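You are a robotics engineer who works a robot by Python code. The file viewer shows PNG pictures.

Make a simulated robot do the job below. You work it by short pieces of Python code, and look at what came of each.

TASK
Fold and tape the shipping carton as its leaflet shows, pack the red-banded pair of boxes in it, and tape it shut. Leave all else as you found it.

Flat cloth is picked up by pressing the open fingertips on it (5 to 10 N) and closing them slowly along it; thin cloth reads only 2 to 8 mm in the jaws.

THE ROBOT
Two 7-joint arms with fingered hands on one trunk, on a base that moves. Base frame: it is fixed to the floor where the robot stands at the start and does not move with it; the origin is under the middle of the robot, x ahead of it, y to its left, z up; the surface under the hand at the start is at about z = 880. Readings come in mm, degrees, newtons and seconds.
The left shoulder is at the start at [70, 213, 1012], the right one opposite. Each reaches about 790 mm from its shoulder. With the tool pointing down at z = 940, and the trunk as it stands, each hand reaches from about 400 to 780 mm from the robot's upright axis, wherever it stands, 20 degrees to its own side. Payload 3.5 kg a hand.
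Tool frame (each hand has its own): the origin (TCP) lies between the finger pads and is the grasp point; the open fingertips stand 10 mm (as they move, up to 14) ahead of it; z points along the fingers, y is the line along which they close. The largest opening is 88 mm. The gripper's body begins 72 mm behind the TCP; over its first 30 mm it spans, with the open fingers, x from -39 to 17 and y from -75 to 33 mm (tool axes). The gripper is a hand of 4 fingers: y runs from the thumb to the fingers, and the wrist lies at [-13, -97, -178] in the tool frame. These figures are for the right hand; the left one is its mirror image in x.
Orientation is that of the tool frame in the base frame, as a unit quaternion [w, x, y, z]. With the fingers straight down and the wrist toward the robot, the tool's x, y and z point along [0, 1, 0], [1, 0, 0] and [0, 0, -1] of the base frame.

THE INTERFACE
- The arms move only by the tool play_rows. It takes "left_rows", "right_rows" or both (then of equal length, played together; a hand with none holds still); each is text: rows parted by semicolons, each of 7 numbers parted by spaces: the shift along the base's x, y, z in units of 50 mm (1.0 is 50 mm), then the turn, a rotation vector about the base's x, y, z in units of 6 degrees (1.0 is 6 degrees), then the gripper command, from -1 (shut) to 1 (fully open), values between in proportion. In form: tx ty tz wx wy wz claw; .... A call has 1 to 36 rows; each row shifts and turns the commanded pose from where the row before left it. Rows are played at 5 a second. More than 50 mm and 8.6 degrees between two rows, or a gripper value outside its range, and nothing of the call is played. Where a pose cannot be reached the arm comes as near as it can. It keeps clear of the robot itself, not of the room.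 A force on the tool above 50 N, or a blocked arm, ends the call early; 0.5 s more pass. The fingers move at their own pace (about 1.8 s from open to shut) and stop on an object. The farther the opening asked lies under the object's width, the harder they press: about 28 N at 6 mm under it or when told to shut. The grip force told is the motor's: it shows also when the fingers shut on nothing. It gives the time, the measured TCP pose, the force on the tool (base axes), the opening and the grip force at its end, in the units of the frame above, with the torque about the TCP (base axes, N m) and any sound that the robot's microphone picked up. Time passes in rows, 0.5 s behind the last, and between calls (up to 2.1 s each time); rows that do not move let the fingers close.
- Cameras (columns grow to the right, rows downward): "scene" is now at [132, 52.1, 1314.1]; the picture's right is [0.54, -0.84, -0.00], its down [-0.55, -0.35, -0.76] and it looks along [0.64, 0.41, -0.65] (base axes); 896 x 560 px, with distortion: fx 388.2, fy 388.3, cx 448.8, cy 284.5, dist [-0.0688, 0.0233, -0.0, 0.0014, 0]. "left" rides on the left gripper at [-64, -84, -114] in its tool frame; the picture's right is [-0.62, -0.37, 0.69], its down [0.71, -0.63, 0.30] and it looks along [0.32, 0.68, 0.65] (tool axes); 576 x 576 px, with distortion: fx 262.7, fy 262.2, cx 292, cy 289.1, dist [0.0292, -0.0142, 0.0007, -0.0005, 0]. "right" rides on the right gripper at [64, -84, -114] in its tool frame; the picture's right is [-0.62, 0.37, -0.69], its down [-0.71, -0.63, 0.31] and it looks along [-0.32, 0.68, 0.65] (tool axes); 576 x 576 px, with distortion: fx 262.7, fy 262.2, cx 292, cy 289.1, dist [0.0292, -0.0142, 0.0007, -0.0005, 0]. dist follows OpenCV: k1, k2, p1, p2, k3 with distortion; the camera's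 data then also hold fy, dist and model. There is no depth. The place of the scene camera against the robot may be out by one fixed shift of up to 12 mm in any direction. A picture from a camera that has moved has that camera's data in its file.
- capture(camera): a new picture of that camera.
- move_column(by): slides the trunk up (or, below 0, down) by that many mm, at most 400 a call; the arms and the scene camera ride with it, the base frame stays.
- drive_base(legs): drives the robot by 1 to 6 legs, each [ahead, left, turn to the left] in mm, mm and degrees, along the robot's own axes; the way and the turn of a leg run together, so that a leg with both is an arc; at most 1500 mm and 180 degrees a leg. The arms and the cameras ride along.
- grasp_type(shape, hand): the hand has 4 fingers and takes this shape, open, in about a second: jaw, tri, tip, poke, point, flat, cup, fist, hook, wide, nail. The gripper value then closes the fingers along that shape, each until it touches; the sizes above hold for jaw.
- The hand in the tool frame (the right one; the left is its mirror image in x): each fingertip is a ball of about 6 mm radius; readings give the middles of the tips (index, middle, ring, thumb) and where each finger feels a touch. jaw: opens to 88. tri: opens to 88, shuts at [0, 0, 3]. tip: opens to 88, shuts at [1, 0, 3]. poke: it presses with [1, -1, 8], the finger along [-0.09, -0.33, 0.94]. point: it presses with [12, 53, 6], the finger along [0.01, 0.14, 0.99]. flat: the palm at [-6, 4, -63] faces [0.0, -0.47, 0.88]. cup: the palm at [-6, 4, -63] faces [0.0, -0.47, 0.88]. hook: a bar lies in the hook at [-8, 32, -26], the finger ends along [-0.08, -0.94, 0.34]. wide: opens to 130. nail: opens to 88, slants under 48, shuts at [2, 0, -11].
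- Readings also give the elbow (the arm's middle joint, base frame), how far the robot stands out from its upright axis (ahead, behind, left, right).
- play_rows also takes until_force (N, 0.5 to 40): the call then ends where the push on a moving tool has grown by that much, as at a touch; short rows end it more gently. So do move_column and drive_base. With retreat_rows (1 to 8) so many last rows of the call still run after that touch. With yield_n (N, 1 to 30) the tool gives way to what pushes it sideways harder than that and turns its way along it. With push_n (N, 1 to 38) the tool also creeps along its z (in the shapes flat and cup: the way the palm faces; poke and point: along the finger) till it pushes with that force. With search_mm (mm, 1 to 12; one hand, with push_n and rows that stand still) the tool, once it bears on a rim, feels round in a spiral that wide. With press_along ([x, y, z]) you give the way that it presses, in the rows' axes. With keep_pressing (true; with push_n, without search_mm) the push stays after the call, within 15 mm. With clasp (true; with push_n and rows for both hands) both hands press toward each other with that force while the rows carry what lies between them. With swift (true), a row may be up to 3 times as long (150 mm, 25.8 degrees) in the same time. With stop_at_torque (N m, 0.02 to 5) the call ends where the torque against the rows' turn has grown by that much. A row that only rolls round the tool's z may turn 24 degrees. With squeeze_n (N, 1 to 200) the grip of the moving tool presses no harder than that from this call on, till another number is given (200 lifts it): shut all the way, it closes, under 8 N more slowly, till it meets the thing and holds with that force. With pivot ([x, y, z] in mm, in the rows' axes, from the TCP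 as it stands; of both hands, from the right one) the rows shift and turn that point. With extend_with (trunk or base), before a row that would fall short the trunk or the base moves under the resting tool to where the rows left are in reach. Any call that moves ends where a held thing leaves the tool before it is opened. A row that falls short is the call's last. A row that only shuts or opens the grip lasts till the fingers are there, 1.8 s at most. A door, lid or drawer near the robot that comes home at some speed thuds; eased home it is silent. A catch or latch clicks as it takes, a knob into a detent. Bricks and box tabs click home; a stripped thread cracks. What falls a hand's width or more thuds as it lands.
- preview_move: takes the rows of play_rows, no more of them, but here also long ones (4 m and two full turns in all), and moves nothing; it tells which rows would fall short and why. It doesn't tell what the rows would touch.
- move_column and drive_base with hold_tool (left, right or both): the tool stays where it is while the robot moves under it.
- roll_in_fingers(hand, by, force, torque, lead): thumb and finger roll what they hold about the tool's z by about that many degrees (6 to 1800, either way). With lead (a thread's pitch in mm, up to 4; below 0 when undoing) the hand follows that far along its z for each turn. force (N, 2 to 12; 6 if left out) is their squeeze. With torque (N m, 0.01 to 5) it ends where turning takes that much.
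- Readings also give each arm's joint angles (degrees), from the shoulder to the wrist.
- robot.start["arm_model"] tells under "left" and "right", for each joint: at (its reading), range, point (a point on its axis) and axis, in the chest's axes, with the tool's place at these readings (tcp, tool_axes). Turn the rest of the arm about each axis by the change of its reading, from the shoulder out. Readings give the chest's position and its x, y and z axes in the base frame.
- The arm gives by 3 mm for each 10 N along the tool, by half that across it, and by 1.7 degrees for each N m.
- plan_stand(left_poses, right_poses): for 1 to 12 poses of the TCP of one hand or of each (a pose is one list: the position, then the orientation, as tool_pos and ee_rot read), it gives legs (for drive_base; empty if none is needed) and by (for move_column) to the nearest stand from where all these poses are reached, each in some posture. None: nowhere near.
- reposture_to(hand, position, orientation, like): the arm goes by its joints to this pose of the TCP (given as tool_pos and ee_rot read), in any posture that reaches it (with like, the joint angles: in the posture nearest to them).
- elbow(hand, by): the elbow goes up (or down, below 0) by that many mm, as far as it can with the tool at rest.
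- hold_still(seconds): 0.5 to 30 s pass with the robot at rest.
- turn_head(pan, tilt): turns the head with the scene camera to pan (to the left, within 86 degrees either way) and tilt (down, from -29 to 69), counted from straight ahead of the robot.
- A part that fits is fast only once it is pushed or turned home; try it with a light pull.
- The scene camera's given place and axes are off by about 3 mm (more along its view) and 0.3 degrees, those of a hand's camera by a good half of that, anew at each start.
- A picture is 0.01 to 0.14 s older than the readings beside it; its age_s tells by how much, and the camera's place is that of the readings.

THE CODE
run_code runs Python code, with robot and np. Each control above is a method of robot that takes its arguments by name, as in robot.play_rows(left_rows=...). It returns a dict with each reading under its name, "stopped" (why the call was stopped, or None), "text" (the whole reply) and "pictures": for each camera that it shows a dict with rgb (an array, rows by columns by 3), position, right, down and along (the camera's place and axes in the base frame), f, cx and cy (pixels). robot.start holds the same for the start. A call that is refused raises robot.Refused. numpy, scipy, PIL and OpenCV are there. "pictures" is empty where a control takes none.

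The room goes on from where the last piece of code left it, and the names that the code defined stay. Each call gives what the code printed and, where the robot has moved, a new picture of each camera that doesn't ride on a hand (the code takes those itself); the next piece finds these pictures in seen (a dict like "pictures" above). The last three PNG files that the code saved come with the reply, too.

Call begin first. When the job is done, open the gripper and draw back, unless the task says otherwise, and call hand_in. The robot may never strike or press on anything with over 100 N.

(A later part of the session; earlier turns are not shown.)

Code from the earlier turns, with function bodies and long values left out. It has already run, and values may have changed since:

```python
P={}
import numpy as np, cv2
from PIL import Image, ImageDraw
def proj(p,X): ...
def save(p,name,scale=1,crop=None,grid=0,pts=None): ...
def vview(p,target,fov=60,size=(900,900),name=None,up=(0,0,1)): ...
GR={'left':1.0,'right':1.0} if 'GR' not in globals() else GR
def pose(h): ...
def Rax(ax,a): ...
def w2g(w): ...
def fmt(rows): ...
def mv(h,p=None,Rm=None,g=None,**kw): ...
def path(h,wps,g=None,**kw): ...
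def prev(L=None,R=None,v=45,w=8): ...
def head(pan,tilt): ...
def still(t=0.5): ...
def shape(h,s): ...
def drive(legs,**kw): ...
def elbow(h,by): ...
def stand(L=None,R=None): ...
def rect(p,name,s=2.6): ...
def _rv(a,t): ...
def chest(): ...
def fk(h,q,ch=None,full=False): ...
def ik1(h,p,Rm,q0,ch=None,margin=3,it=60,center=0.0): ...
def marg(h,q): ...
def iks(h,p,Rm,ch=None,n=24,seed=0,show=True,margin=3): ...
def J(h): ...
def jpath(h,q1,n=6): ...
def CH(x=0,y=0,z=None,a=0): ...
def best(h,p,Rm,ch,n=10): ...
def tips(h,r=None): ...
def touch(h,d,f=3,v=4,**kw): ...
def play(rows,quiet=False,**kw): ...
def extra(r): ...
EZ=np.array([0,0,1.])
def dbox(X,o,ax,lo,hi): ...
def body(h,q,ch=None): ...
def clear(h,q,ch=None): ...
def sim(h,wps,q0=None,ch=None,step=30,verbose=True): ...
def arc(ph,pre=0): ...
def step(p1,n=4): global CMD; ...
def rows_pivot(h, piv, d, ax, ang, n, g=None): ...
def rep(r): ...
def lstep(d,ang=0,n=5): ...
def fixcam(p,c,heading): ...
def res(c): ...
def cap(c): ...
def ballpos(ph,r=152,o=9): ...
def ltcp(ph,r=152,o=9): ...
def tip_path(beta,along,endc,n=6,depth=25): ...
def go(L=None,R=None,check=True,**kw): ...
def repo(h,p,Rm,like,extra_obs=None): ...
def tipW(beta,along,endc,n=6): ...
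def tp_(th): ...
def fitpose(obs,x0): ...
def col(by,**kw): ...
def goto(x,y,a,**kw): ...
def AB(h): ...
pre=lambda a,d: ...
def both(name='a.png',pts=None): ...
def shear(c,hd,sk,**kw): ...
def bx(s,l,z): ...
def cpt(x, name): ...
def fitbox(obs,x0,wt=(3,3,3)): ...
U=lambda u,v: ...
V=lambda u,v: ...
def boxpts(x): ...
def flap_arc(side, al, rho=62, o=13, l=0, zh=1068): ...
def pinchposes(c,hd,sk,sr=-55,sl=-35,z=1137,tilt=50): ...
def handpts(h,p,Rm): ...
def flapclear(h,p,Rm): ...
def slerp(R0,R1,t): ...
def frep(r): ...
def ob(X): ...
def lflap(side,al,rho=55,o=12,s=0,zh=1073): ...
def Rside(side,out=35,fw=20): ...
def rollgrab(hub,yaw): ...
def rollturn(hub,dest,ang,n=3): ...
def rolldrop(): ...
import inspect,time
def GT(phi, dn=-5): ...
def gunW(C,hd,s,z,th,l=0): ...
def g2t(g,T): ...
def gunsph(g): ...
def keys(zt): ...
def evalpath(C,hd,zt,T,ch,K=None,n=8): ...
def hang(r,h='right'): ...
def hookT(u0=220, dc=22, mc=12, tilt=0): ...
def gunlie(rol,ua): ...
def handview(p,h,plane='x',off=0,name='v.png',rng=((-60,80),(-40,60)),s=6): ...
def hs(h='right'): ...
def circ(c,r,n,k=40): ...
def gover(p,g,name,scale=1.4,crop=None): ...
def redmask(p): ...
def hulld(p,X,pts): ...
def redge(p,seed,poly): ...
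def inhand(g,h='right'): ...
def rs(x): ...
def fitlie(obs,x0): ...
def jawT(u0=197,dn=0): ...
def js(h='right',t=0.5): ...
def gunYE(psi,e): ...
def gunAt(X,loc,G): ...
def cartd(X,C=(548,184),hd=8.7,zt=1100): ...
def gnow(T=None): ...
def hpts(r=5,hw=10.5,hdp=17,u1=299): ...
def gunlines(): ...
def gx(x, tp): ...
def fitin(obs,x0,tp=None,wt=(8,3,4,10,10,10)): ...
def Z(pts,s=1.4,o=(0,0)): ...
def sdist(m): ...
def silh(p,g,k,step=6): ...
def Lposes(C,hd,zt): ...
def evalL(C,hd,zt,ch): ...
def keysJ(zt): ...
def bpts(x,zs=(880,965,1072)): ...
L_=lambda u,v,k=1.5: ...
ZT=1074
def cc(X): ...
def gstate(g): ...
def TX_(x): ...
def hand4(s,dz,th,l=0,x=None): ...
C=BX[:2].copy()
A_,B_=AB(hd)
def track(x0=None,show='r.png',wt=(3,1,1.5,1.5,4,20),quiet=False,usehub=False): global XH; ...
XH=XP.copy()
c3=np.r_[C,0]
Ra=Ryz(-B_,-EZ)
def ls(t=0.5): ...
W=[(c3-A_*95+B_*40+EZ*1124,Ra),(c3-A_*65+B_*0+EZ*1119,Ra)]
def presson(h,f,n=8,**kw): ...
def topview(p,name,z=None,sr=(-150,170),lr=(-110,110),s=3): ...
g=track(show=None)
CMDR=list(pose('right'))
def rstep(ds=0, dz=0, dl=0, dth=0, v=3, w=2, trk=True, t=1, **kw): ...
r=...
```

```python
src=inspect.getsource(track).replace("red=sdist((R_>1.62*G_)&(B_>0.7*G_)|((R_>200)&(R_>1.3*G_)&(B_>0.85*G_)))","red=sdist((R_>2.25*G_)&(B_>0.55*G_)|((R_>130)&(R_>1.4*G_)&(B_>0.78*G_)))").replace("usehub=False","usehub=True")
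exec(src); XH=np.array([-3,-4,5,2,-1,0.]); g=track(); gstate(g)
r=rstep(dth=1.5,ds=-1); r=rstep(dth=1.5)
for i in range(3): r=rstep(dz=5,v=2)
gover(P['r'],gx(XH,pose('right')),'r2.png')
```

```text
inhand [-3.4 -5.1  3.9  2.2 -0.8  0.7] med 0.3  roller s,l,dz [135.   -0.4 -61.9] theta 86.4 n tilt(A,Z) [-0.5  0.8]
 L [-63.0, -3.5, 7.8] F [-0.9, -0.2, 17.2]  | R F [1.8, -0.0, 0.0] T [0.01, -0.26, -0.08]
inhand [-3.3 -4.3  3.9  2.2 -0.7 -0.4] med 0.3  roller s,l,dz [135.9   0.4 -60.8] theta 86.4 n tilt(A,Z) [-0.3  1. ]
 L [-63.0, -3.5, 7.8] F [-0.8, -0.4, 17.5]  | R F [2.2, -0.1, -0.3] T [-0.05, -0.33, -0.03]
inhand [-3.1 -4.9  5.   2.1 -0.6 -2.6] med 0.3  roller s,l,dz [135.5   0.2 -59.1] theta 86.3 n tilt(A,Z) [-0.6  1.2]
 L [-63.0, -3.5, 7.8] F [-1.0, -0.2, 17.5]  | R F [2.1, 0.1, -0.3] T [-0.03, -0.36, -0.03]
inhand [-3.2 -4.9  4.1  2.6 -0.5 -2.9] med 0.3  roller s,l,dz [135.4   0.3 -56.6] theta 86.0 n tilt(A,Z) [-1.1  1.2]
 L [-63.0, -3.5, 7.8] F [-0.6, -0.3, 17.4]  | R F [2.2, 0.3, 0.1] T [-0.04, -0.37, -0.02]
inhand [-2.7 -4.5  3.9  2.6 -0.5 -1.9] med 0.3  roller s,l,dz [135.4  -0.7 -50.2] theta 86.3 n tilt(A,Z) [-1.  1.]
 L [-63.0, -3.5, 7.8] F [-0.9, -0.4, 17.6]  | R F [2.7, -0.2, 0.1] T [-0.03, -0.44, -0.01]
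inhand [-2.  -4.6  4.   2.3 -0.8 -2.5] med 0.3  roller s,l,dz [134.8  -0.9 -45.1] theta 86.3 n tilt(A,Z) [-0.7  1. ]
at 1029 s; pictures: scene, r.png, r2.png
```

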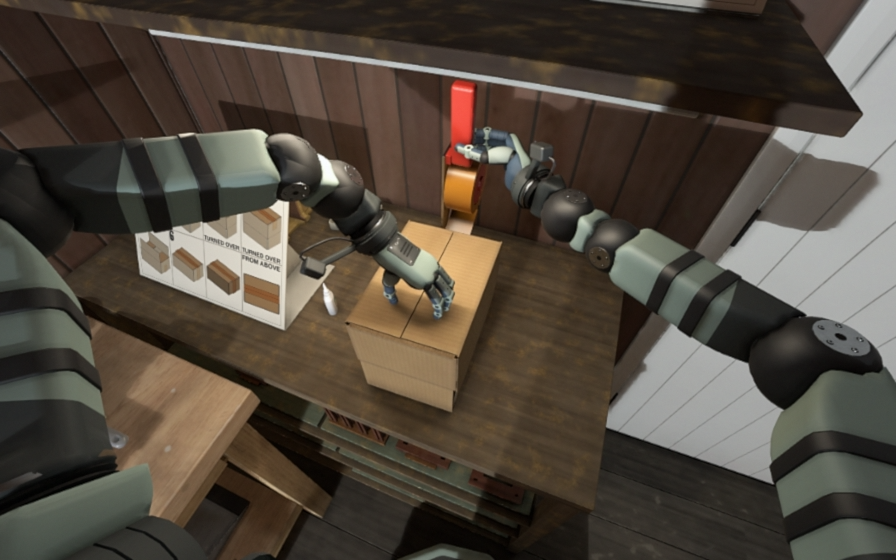

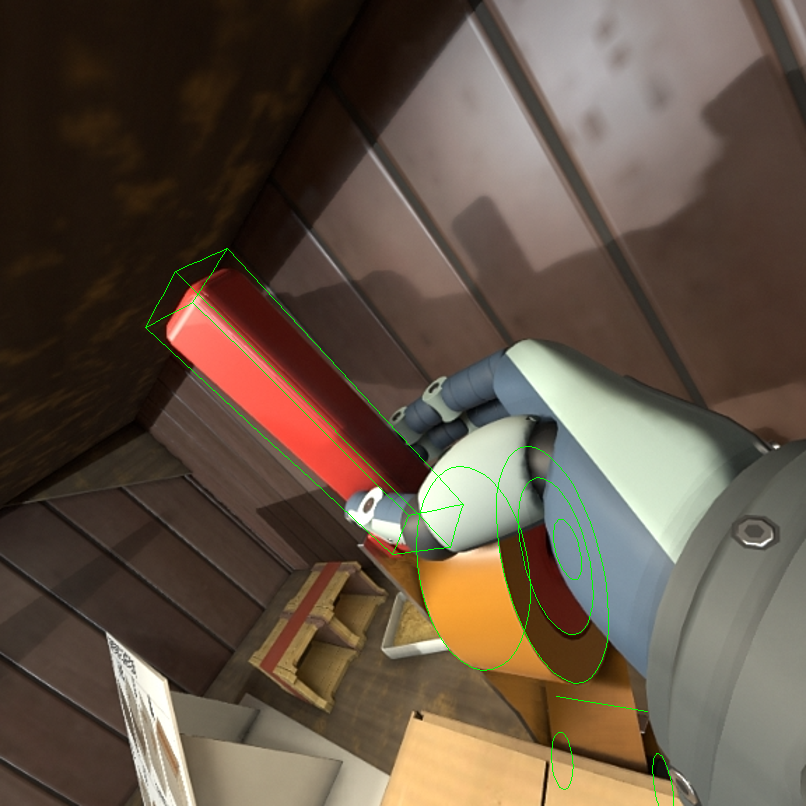

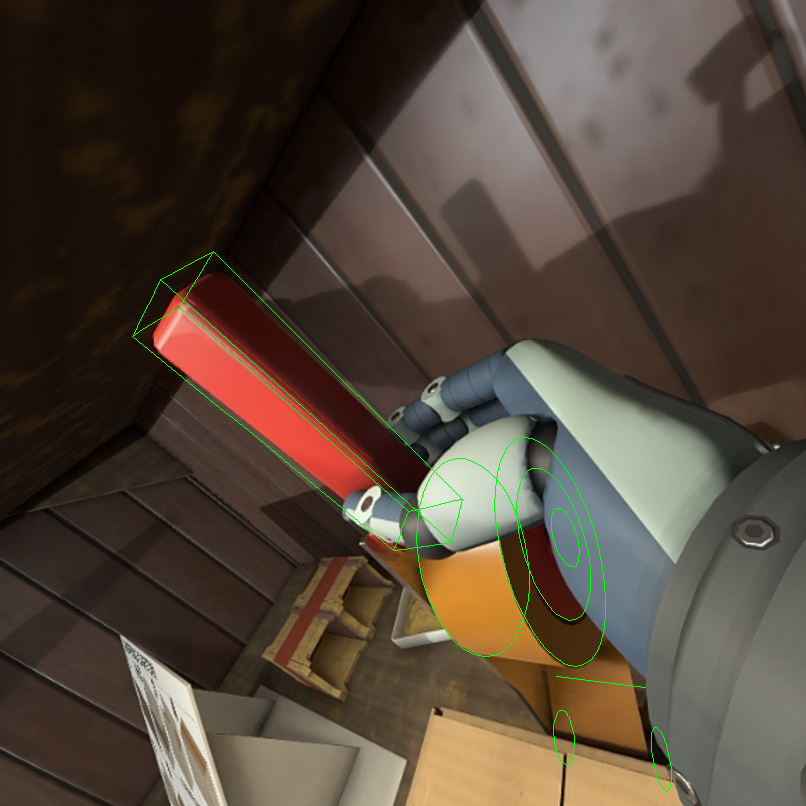

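```python
def crop(p,box,s): return np.array(Image.fromarray(p['rgb']).crop(box).resize(((box[2]-box[0])*s,(box[3]-box[1])*s),Image.BICUBIC))
def bright(a,g=0.55): return (255*(a/255.)**g).astype(np.uint8)
Image.fromarray(bright(np.hstack([crop(P['r'],(380,440,510,576),5),crop(P['J0'],(380,440,510,576),5)]))).save('a.png')
r=mv('right',CMDR[0]+EZ*8,CMDR[1],v=4,until_force=0.7); CMDR[0]=CMDR[0]+EZ*8 if not r['stopped'] else pose('right')[0]
print(r['text']); ls(1); gstate(track(show=None))
```

```text
> left_touch: [[-8.1, 37.5, 8.9], [6.0, 33.8, 9.3], -, [-2.8, -40.2, 9.5]]
   > right_touch: [[3.6, 7.7, 3.6], [-10.2, 8.4, 2.9], [-24.1, 9.7, -2.5], [0.3, -14.3, 3.2]]
   > stops so far: 2
 R pos [ 708.3  203.5 1238.7] y [0.99, 0.12, 0.02] z [-0.12, 0.99, 0.03] F [2.3, 0.3, -4.4] T [0.0, -0.38, -0.02] w 11.9 g 19.7 J [86, 16, 86, 69, -9, 8, -2]
time_s: 1030.1
left_tool_pos: [491.0, 176.6, 1081.8]
left_ee_rot: [0.001, 0.997, 0.071, 0.008]
left_contact_force: [-0.5, 0.4, 17.9]
left_still pressing with: 18
left_wrist_torque: [0.11, 0.05, 0.03]
left_width: 55.9
left_grasp_force: 0.1
left_shape: jaw
left_fingertips: [[-4.3, 34.9, 3.3], [8.7, 33.2, 2.1], [23.2, 34.7, -0.5], [0.1, -36.1, 2.4]]
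left_touch: [[-8.1, 37.5, 8.9], [6.0, 33.8, 9.3], -, [-2.8, -40.2, 9.5]]
left_joint angles: [122.2, 42.8, 52.1, 100.8, 34.7, -40.5, -114.3]
left_elbow: [242.1, 373.3, 1374.5]
right_tool_pos: [708.3, 203.5, 1238.7]
right_ee_rot: [0.532, -0.456, -0.525, -0.483]
right_contact_force: [2.3, 0.3, -4.4]
right_wrist_torque: [0.0, -0.38, -0.02]
right_width: 11.9
right_grasp_force: 19.7
right_shape: jaw
right_fingertips: [[5.2, 10.7, 4.5], [-10.4, 11.5, 2.5], [-23.0, 12.1, -1.9], [-0.2, -16.6, 2.9]]
right_touch: [[3.6, 7.7, 3.6], [-10.2, 8.4, 2.9], [-24.1, 9.7, -2.5], [0.3, -14.3, 3.2]]
right_joint angles: [85.6, 16.2, 86.3, 69.1, -8.7, 7.8, -2.4]
right_elbow: [489.6, -243.1, 1241.8]
right joints allow a turn about the tool's z of: [70.0, -50.0]
trunk travel left (down, up): [-828.0, 12.0]
robot x, y, heading: [76.3, -78.4, 14.9]
stands out: [726.0, 265.0, 474.0, 335.0]
chest position: [79.4, -75.2, 1265.8]
chest axes: [[0.9673, 0.2535, -0.003], [-0.2535, 0.9673, -0.0002], [0.0028, 0.0009, 1.0]]
head pan, tilt: [11.9, 49.9]
stops so far: 2
 L [-63.0, -3.5, 7.8] F [-0.8, -0.3, 17.6]  | R F [2.0, 0.0, -0.6] T [-0.04, -0.4, -0.02]
inhand [-4.4 -3.8  4.5  2.  -0.9 -2.1] med 0.3  roller s,l,dz [136.3  -1.6 -37.7] theta 86.6 n tilt(A,Z) [-0.4  0.9]
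at 1031 s; pictures: scene, a.png
```

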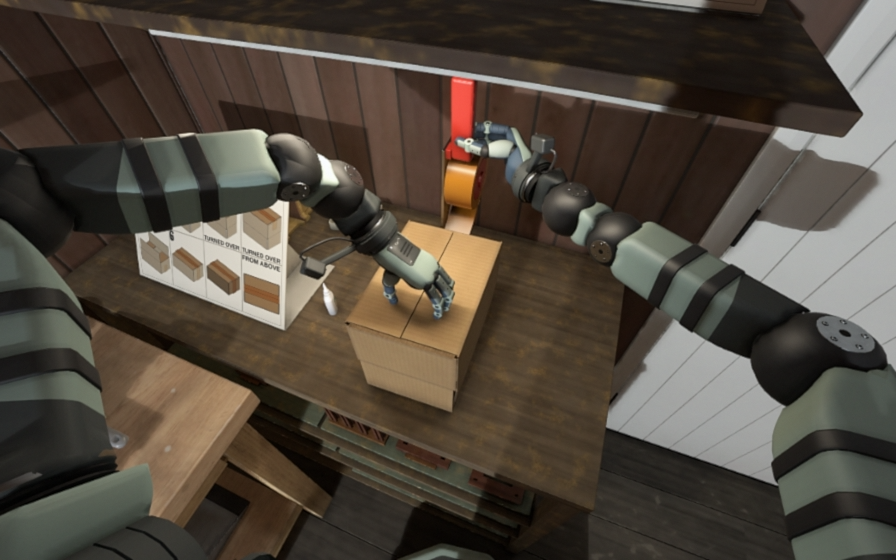

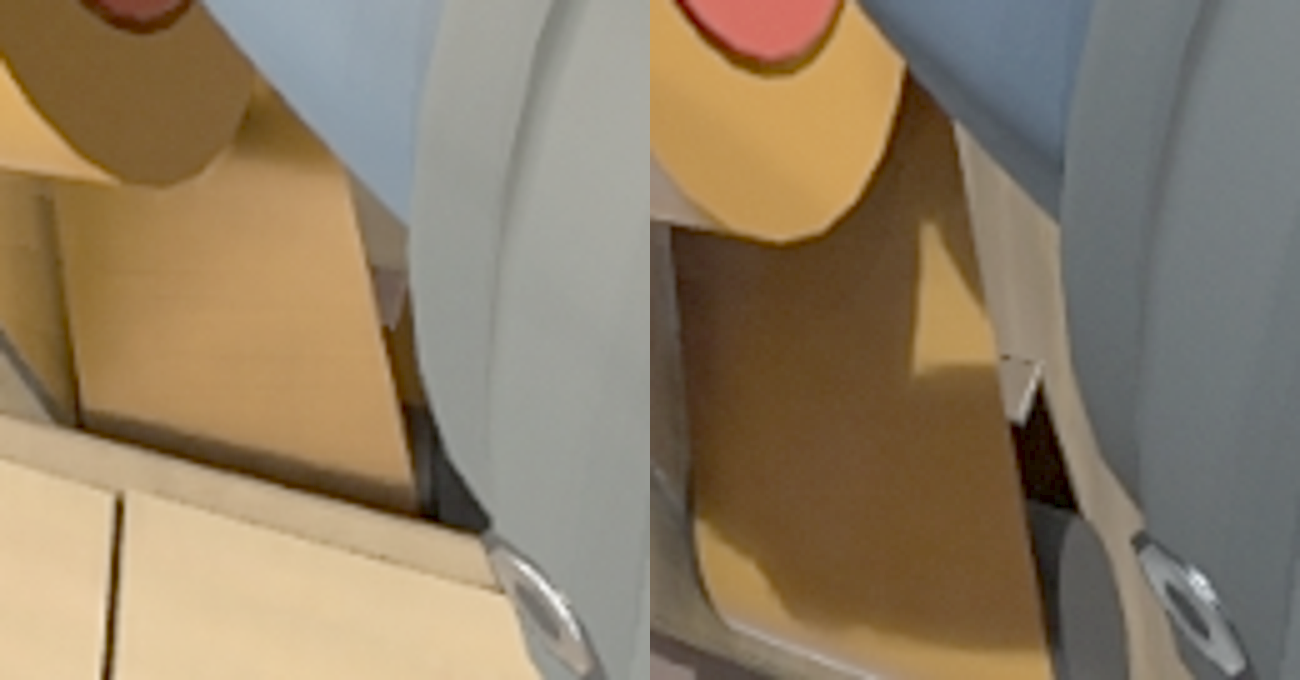

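```python
r=rstep(dth=-3,ds=15,v=4); r=rstep(ds=20,dz=5,v=4); r=rstep(ds=12,dz=10,v=4)
Image.fromarray(bright(crop(P['r'],(330,400,510,576),5),0.7)).save('a.png')
P['l']=cap('left'); vview(P['l'],np.r_[C,1074]+A_*140,fov=35,size=(800,800),name='v.png')
P['s']=cap('scene'); vview(P['s'],np.r_[C,1074]+A_*140,fov=22,size=(800,800),name='v2.png')
```

```text
L [-63.0, -3.5, 7.8] F [-0.8, -0.3, 17.6]  | R F [1.8, -0.2, -0.3] T [-0.03, -0.22, -0.01]
inhand [-1.8 -6.5  4.5  2.3 -1.4  4.4] med 0.4  roller s,l,dz [135.5  -0.1 -36.2] theta 90.2 n tilt(A,Z) [-0.9  0.4]
 L [-63.0, -3.5, 7.8] F [-0.6, -0.5, 17.0]  | R F [0.2, -0.1, -0.0] T [-0.02, 0.03, 0.0]
inhand [-1.8 -5.8  3.8  2.  -2.1  9.7] med 0.4  roller s,l,dz [136.1  -6.7 -25.2] theta 95.7 n tilt(A,Z) [-0.2 -0.2]
 L [-63.0, -3.5, 7.8] F [-0.4, -0.5, 17.5]  | R F [0.1, 0.1, -0.1] T [-0.03, 0.08, 0.02]
inhand [-1.4 -4.5  4.1  3.  -2.1  8.3] med 0.3  roller s,l,dz [156.3  -5.1 -18. ] theta 94.0 n tilt(A,Z) [-1.1 -0.2]
at 1038 s; pictures: scene, a.png, v.png, v2.png
```

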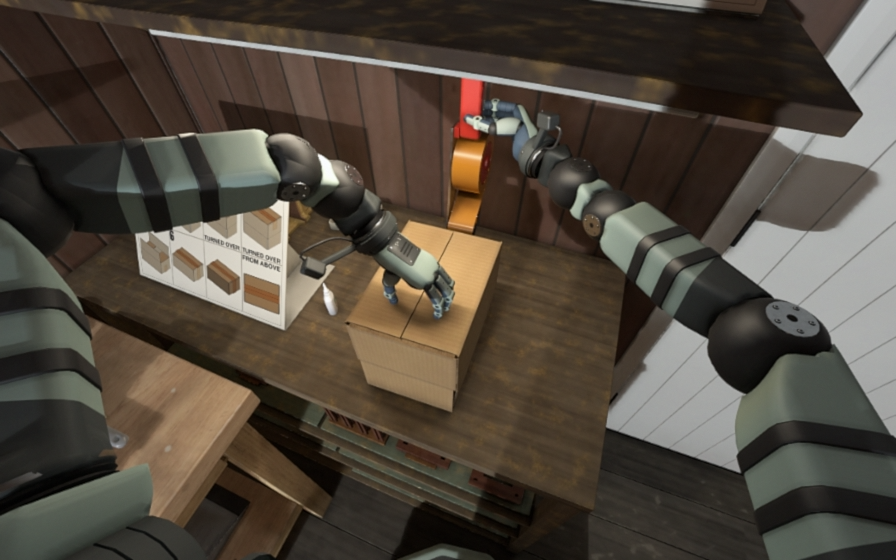

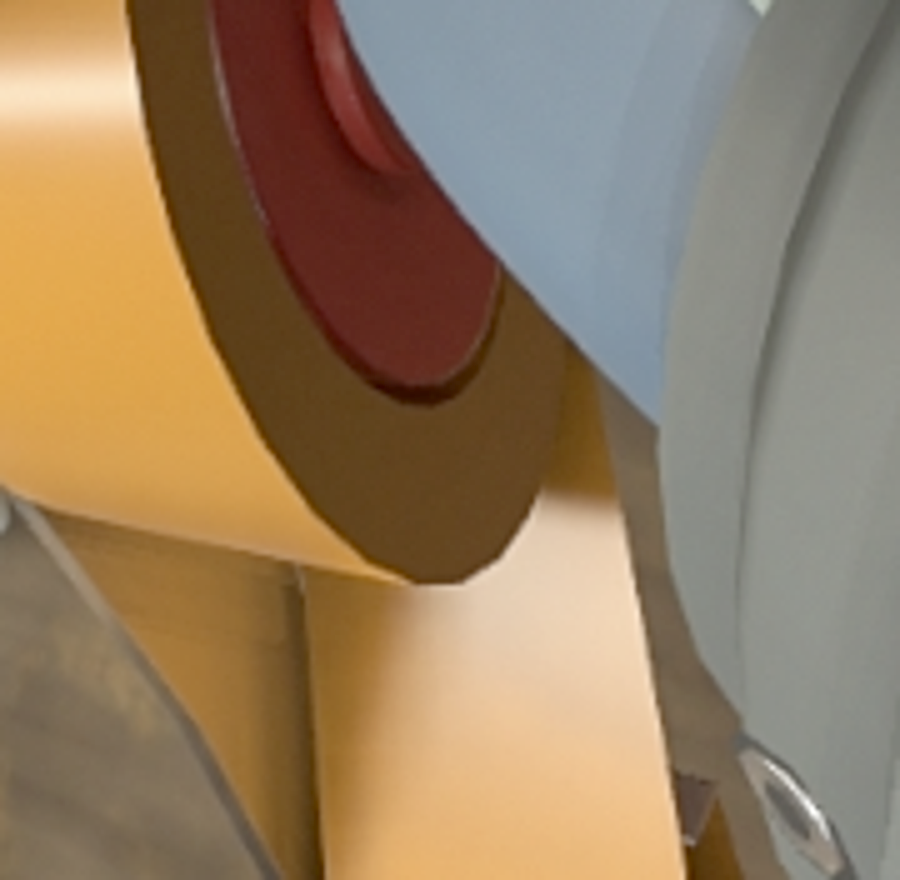

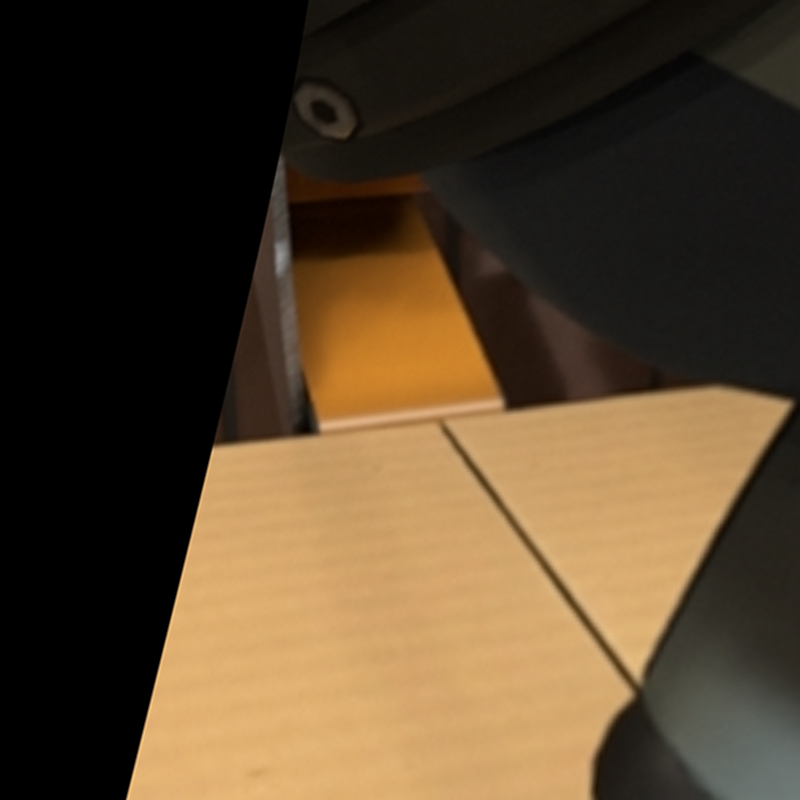

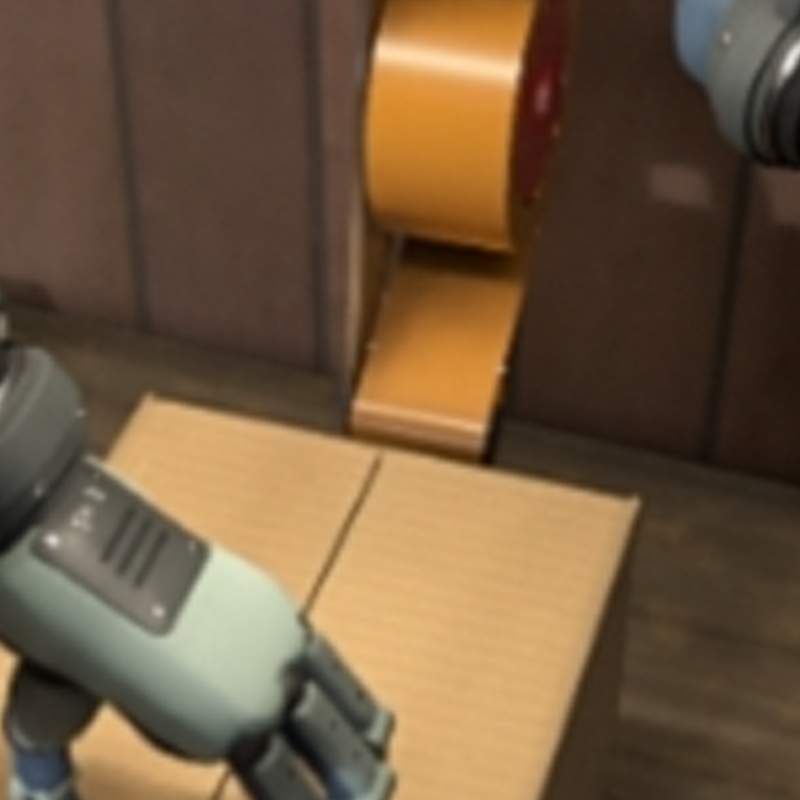

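```python
W=hand4(150,-60,96,1); path('right',[W],v=8,quiet=True); CMDR=list(W)
play({'right':[[0,0,0,0,0,0,-1]]*3},quiet=True,squeeze_n=24); r=ls(1); gstate(track(show=None))
ims=[]
r=rstep(ds=-14,dth=5,v=3)
for i in range(7):
    r=rstep(dth=2.2,ds=0); ims.append(bright(crop(P['r'],(400,430,500,576),3),0.6))
    if np.dot(r['right_mean force'],A_)>3.6 or XH[5]<-9: break
print(r['right_fingertips'],r['right_grasp_force'])
while len(ims)<8: ims.append(ims[-1]*0)
Image.fromarray(np.vstack([np.hstack(ims[:4]),np.hstack(ims[4:8])])).save('a.png')
```

```text
L [-63.1, -3.4, 7.8] F [-0.5, -0.5, 17.4]  | R F [0.1, -0.0, -0.1] T [0.03, 0.01, -0.02]
inhand [-3.4 -5.7  5.   1.5 -3.8 10.3] med 0.3  roller s,l,dz [142.6  -2.5 -58.9] theta 97.5 n tilt(A,Z) [ 0.7 -1.8]
 L [-63.1, -3.4, 7.8] F [-0.6, -0.4, 17.4]  | R F [0.9, 0.0, 0.3] T [-0.05, -0.12, 0.05]
inhand [-4.6 -3.9  4.4  4.  -2.4  3. ] med 0.3  roller s,l,dz [136.3   0.1 -65.9] theta 96.2 n tilt(A,Z) [-0.8 -0.2]
 L [-63.0, -3.5, 7.8] F [-0.1, -0.2, 17.7]  | R F [0.9, 0.2, -0.2] T [-0.04, -0.17, 0.01]
inhand [-6.3 -4.4  4.5  4.  -2.1  1.7] med 0.3  roller s,l,dz [135.6   0.5 -62.6] theta 96.3 n tilt(A,Z) [-0.7 -0.1]
 L [-63.0, -3.5, 7.8] F [-0.8, -0.5, 17.6]  | R F [1.8, 0.0, -0.5] T [-0.03, -0.27, -0.03]
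inhand [-5.5 -4.5  4.6  3.5 -1.9 -0.9] med 0.4  roller s,l,dz [136.1   3.9 -62.5] theta 95.9 n tilt(A,Z) [-0.2  0.3]
 L [-63.0, -3.5, 7.8] F [-0.6, -0.2, 17.9]  | R F [2.3, -0.0, 0.3] T [-0.0, -0.36, 0.0]
inhand [-4.8 -4.5  5.3  3.7 -1.5 -2.9] med 0.4  roller s,l,dz [133.5   1.1 -64.1] theta 96.5 n tilt(A,Z) [-0.7  0.2]
 L [-63.0, -3.5, 7.8] F [-0.8, -0.1, 17.5]  | R F [2.3, -0.2, -0.2] T [-0.01, -0.49, 0.03]
inhand [-6.9 -4.   4.7  4.  -1.5 -4.7] med 0.3  roller s,l,dz [135.    0.7 -63.9] theta 96.4 n tilt(A,Z) [-0.5  0.3]
 L [-63.0, -3.5, 7.8] F [-1.2, -0.1, 17.5]  | R F [3.0, -0.1, 0.2] T [-0.02, -0.59, -0.01]
inhand [-4.8 -4.5  4.5  4.  -2.  -7.2] med 0.3  roller s,l,dz [134.4  -0.3 -62.1] theta 96.3 n tilt(A,Z) [-1.  0.]
 L [-63.0, -3.5, 7.8] F [-0.8, -0.2, 17.8]  | R F [2.8, -0.1, -0.4] T [-0.06, -0.56, 0.05]
inhand [ -5.5  -4.6   4.6   3.6  -1.6 -10.2] med 0.4  roller s,l,dz [132.3   1.3 -63. ] theta 95.7 n tilt(A,Z) [ 0.1 -0.1]
[[6.2, 11.3, 4.3], [-9.9, 13.5, 3.6], [-23.0, 16.9, -0.9], [-3.4, -15.6, 1.7]] 24.0
at 1055 s; pictures: scene, a.png
```

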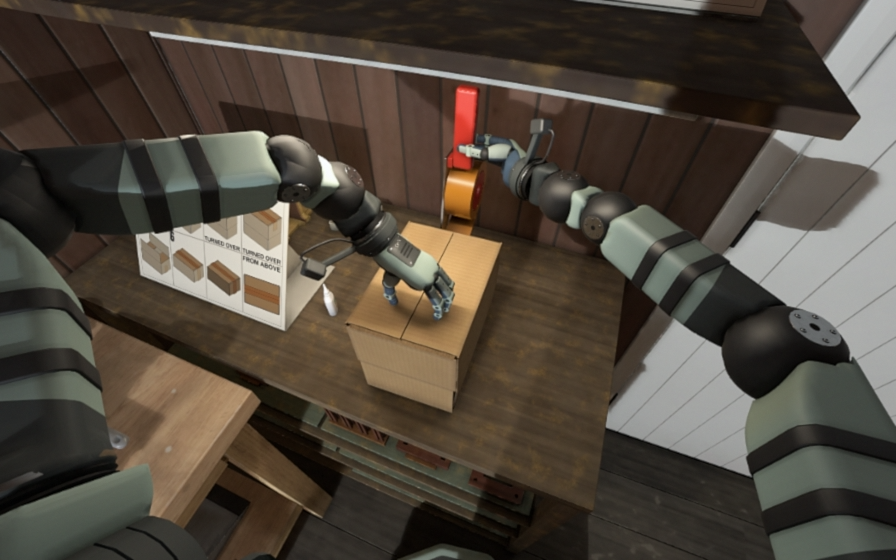

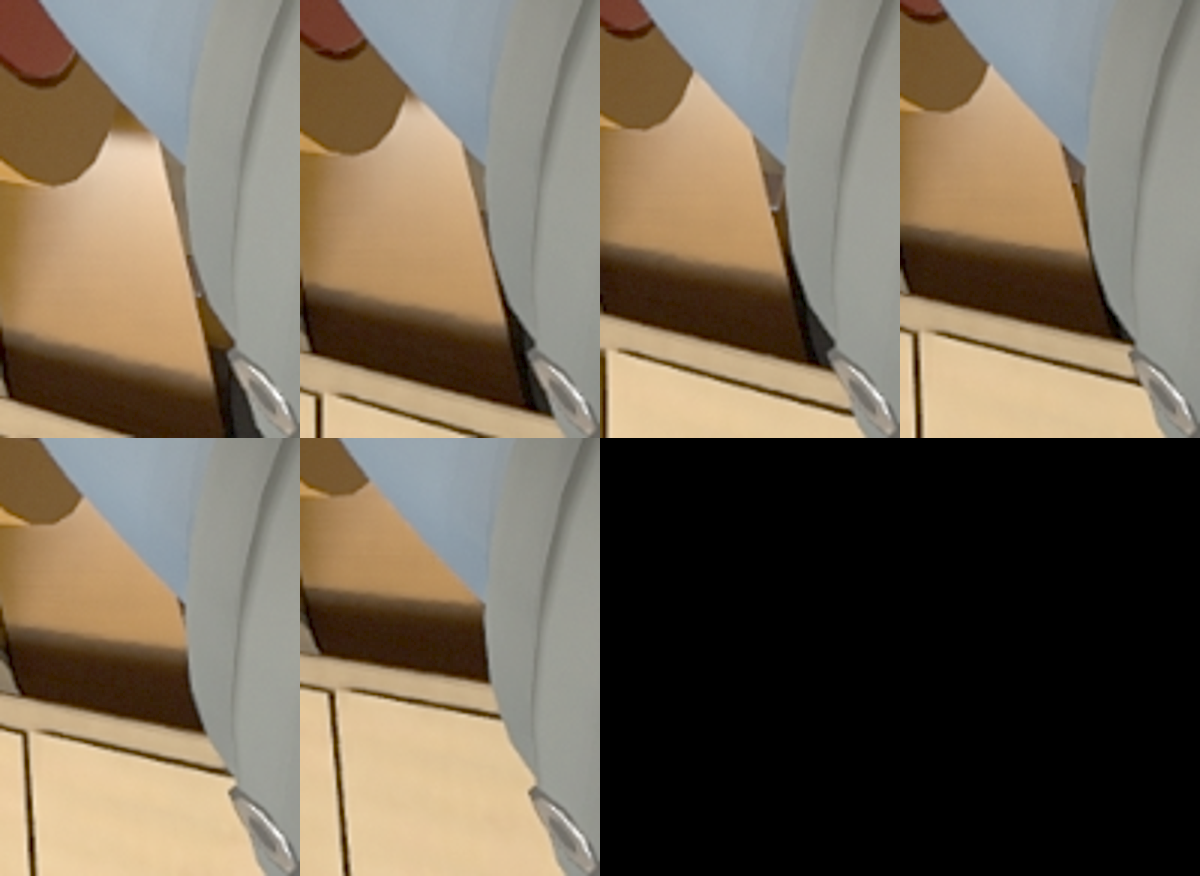

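```python
play({'right':[[0,0,0,0,0,0,-1]]*3},quiet=True,squeeze_n=200); r=ls(1); print(r['right_grasp_force'])
for i in range(2): r=rstep(dz=5,v=2)
play({'right':[[0,0,0,0,0,0,-1]]*3},quiet=True,squeeze_n=22)
r=rstep(dth=-5); r=rstep(dth=-5)
Image.fromarray(bright(crop(P['r'],(400,430,500,576),6),0.6)).save('a.png')
```

```text
L [-63.0, -3.5, 7.8] F [-0.7, -0.4, 17.6]  | R F [3.0, -0.3, -0.1] T [-0.03, -0.55, 0.04]
28.3
 L [-63.0, -3.5, 7.8] F [-1.2, -0.3, 17.9]  | R F [2.5, -0.1, -0.1] T [-0.04, -0.49, 0.01]
inhand [-5.2 -4.1  4.1  2.5 -1.4 -9.6] med 0.3  roller s,l,dz [134.    4.1 -56. ] theta 96.5 n tilt(A,Z) [0.6 0. ]
 L [-63.0, -3.5, 7.8] F [-1.1, -0.4, 17.8]  | R F [2.3, -0.3, -0.2] T [0.03, -0.47, 0.03]
inhand [-5.  -3.4  3.5  3.4 -1.7 -9. ] med 0.3  roller s,l,dz [132.3   1.  -51.1] theta 97.0 n tilt(A,Z) [-0.3  0. ]
 L [-63.0, -3.5, 7.8] F [-0.9, -0.3, 17.8]  | R F [2.3, 0.2, -0.2] T [-0.03, -0.38, 0.02]
inhand [-4.  -3.6  5.1  3.4 -1.4 -4.3] med 0.3  roller s,l,dz [134.8   2.3 -51.1] theta 96.7 n tilt(A,Z) [0.3 0.4]
 L [-63.0, -3.5, 7.8] F [-1.2, -0.4, 17.6]  | R F [1.7, 0.4, -0.5] T [0.03, -0.35, -0.02]
inhand [-4.2 -3.4  3.8  3.8 -2.7  0.8] med 0.4  roller s,l,dz [133.7  -2.1 -50.5] theta 96.7 n tilt(A,Z) [-0.8 -0.6]
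at 1065 s; pictures: scene, a.png
```

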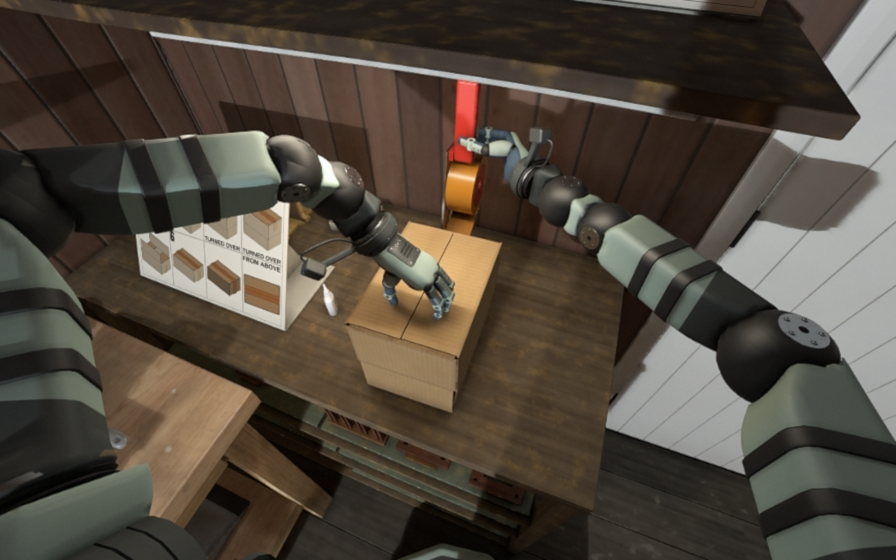

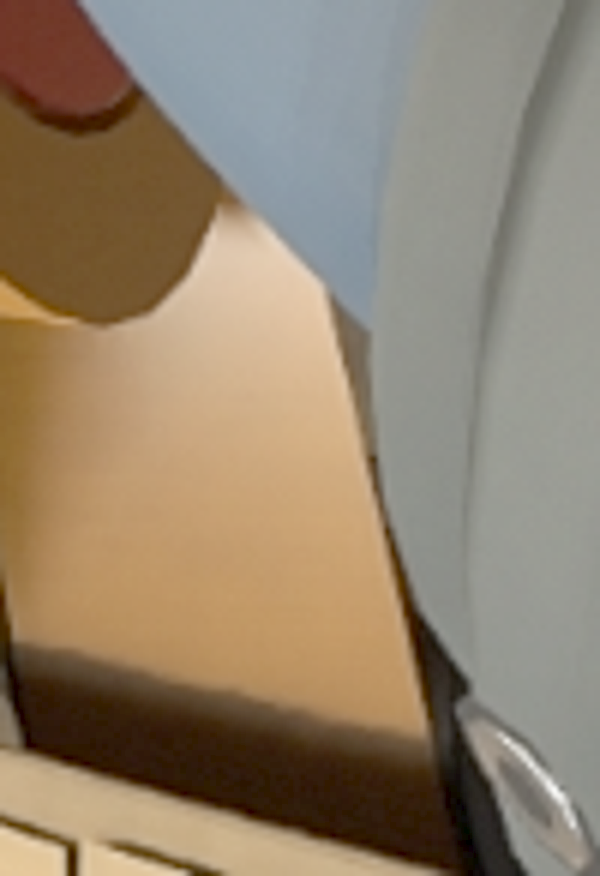

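```python
play({'right':[[0,0,0,0,0,0,-1]]*2},quiet=True,squeeze_n=21)
r=rstep(ds=25,dth=-8,v=5); r=rstep(ds=8,dz=30,v=5)
Image.fromarray(bright(crop(P['r'],(400,430,500,576),6),0.6)).save('a.png')
W=[hand4(146,17,95,0),hand4(110,17,97,0)]; sim('right',W); path('right',W,v=6,quiet=True); CMDR=list(W[-1]); ls(1); g=track(); gstate(g)
P['l']=cap('left'); vview(P['l'],np.r_[C,1074]+A_*110,fov=35,size=(800,800),name='v.png')
```

```text
L [-63.1, -3.4, 7.8] F [-0.3, -0.6, 17.3]  | R F [0.1, 0.1, -0.1] T [-0.05, 0.03, -0.01]
inhand [-1.  -5.9  4.   1.7 -0.9  7.5] med 0.3  roller s,l,dz [160.7   4.9 -51.2] theta 95.6 n tilt(A,Z) [1. 1.]
 L [-63.1, -3.4, 7.8] F [-0.6, 0.0, 17.5]  | R F [-0.2, 0.3, -0.2] T [0.01, 0.05, -0.03]
inhand [-4.8 -6.   4.7  1.4 -1.9  6.5] med 0.4  roller s,l,dz [173.2   2.8 -24. ] theta 94.5 n tilt(A,Z) [1.8 0.1]
 sim right: err 0 margin 29 q [91, 14, 88, 65, -2, 6, 4] elb [ 495. -233. 1273.] {'shelf': 23}
 L [-63.1, -3.5, 7.8] F [-0.5, -0.5, 17.4]  | R F [0.2, 0.2, -0.1] T [-0.02, 0.03, 0.0]
inhand [-5.4 -3.9  5.3  3.3 -1.7  5.7] med 0.4  roller s,l,dz [113.1   0.6  14.9] theta 96.4 n tilt(A,Z) [-1.6  0.5]
at 1077 s; pictures: scene, a.png, r.png, v.png
```

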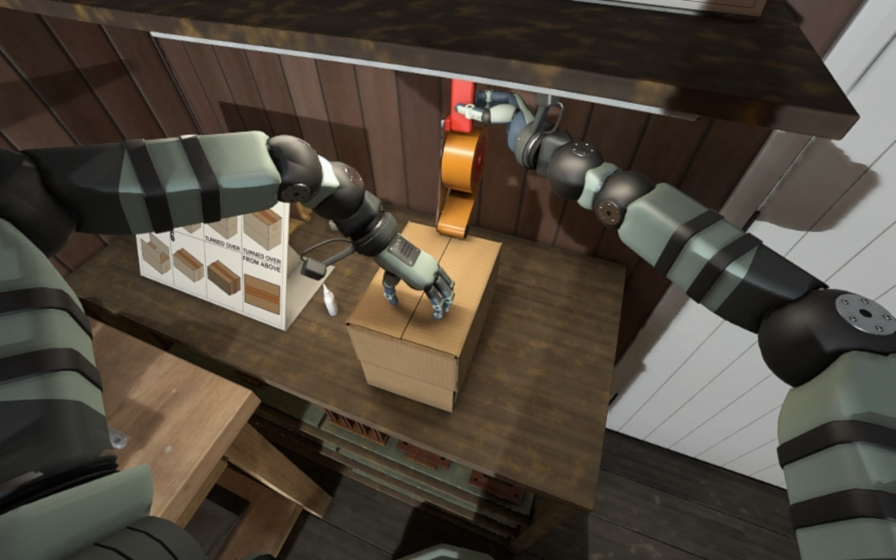

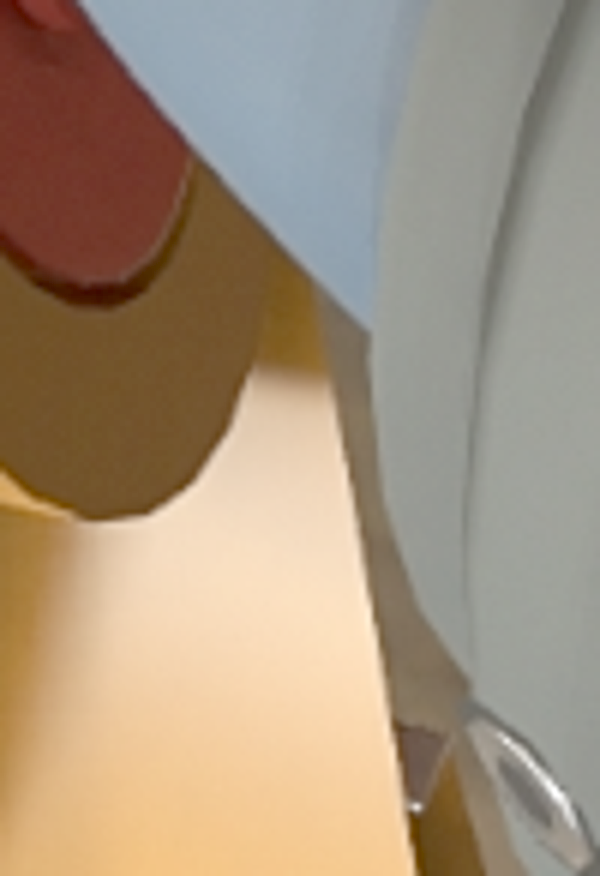

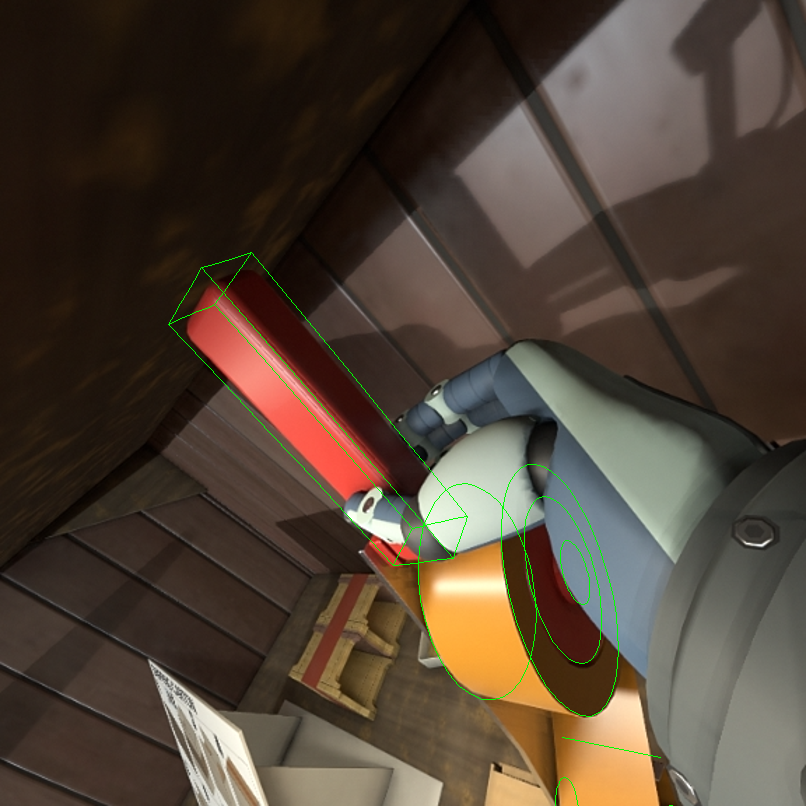

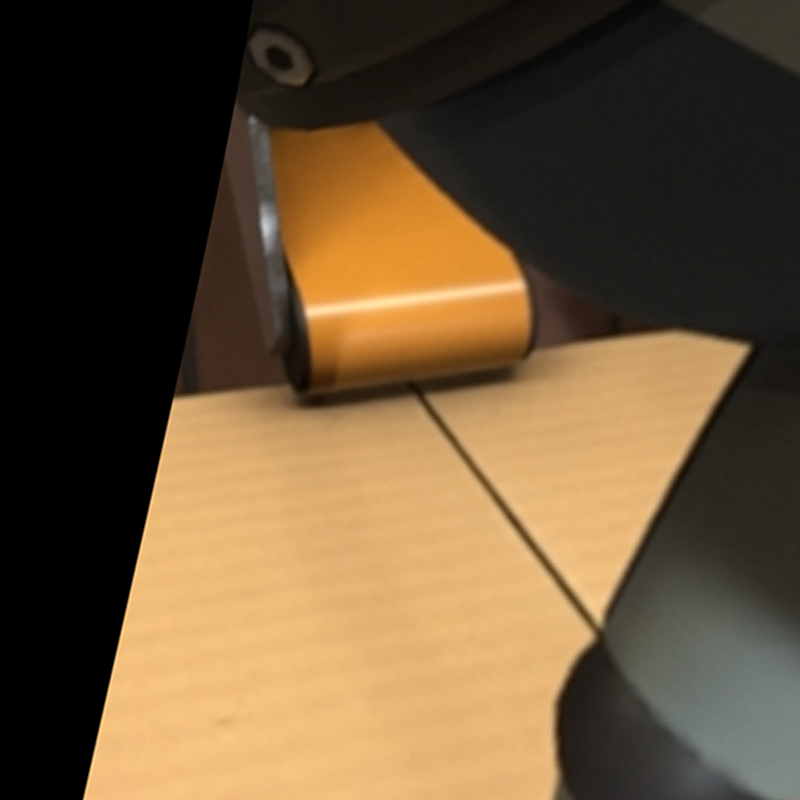

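```python
W=[hand4(110,15,83,0)]; sim('right',W); path('right',W,v=5,quiet=True); CMDR=list(W[-1]); ls(1); g=track(show=None); gstate(g)
ims=[]
for i in range(8):
    r=rstep(dz=-1.2,v=1); ims.append(bright(crop(P['r'],(400,430,500,576),3),0.6))
    if r['right_mean force'][2]+4.05>2.2: break
while len(ims)<8: ims.append(ims[-1]*0)
Image.fromarray(np.vstack([np.hstack(ims[:4]),np.hstack(ims[4:8])])).save('a.png')
P['l']=cap('left'); vview(P['l'],np.r_[C,1074]+A_*110,fov=35,size=(800,800),name='v.png')
```

```text
sim right: err 0 margin 40 q [90, 19, 83, 81, -16, 18, -10] elb [ 497. -259. 1265.] {'shelf': 30}
 L [-63.1, -3.5, 7.8] F [-0.4, -0.2, 17.3]  | R F [-0.2, -0.1, -0.2] T [0.02, 0.11, -0.02]
inhand [-3.4 -5.9  3.5  4.3 -1.5  6.1] med 0.4  roller s,l,dz [107.5  -0.4  16.8] theta 83.2 n tilt(A,Z) [-1.4 -0. ]
 L [-63.1, -3.5, 7.8] F [-0.5, -0.1, 17.3]  | R F [-0.0, -0.1, 0.2] T [-0.01, 0.11, 0.03]
inhand [-4.2 -5.5  3.9  3.4 -1.5  6.5] med 0.4  roller s,l,dz [104.3  -1.   14.1] theta 83.9 n tilt(A,Z) [-0. -0.]
 L [-63.1, -3.5, 7.8] F [-0.2, -0.2, 17.3]  | R F [0.0, -0.0, -0.1] T [-0.04, 0.11, -0.03]
inhand [-2.2 -5.8  5.8  4.5 -0.8  7.8] med 0.4  roller s,l,dz [101.    3.1  16.1] theta 84.9 n tilt(A,Z) [-1.3  0.8]
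 L [-63.1, -3.5, 7.7] F [-0.3, -0.1, 17.3]  | R F [0.0, -0.1, 1.4] T [0.03, 0.04, -0.01]
inhand [-4.3 -5.5  4.   1.6 -3.1 16.9] med 0.4  roller s,l,dz [70.8 -4.4 14.8] theta 94.2 n tilt(A,Z) [ 1.3 -1. ]
 L [-63.1, -3.5, 7.7] F [-0.1, -0.1, 17.3]  | R F [0.0, -0.2, 0.1] T [-0.01, 0.09, 0.0]
inhand [-7.7 -5.6  5.2  2.4 -3.2 15.6] med 0.4  roller s,l,dz [74.9 -3.5 13.9] theta 93.0 n tilt(A,Z) [ 1.  -1.3]
SOUND rip
 L [-63.3, -3.5, 7.7] F [0.1, 0.2, 16.8]  | R F [-0.0, -0.2, 5.4] T [0.03, 0.38, -0.02]
inhand [-4.3 -4.5  3.5  2.2 -3.3 18.6] med 0.4  roller s,l,dz [63.5 -3.  14.6] theta 96.0 n tilt(A,Z) [ 0.7 -0.7]
at 1089 s; pictures: scene, a.png, v.png
```

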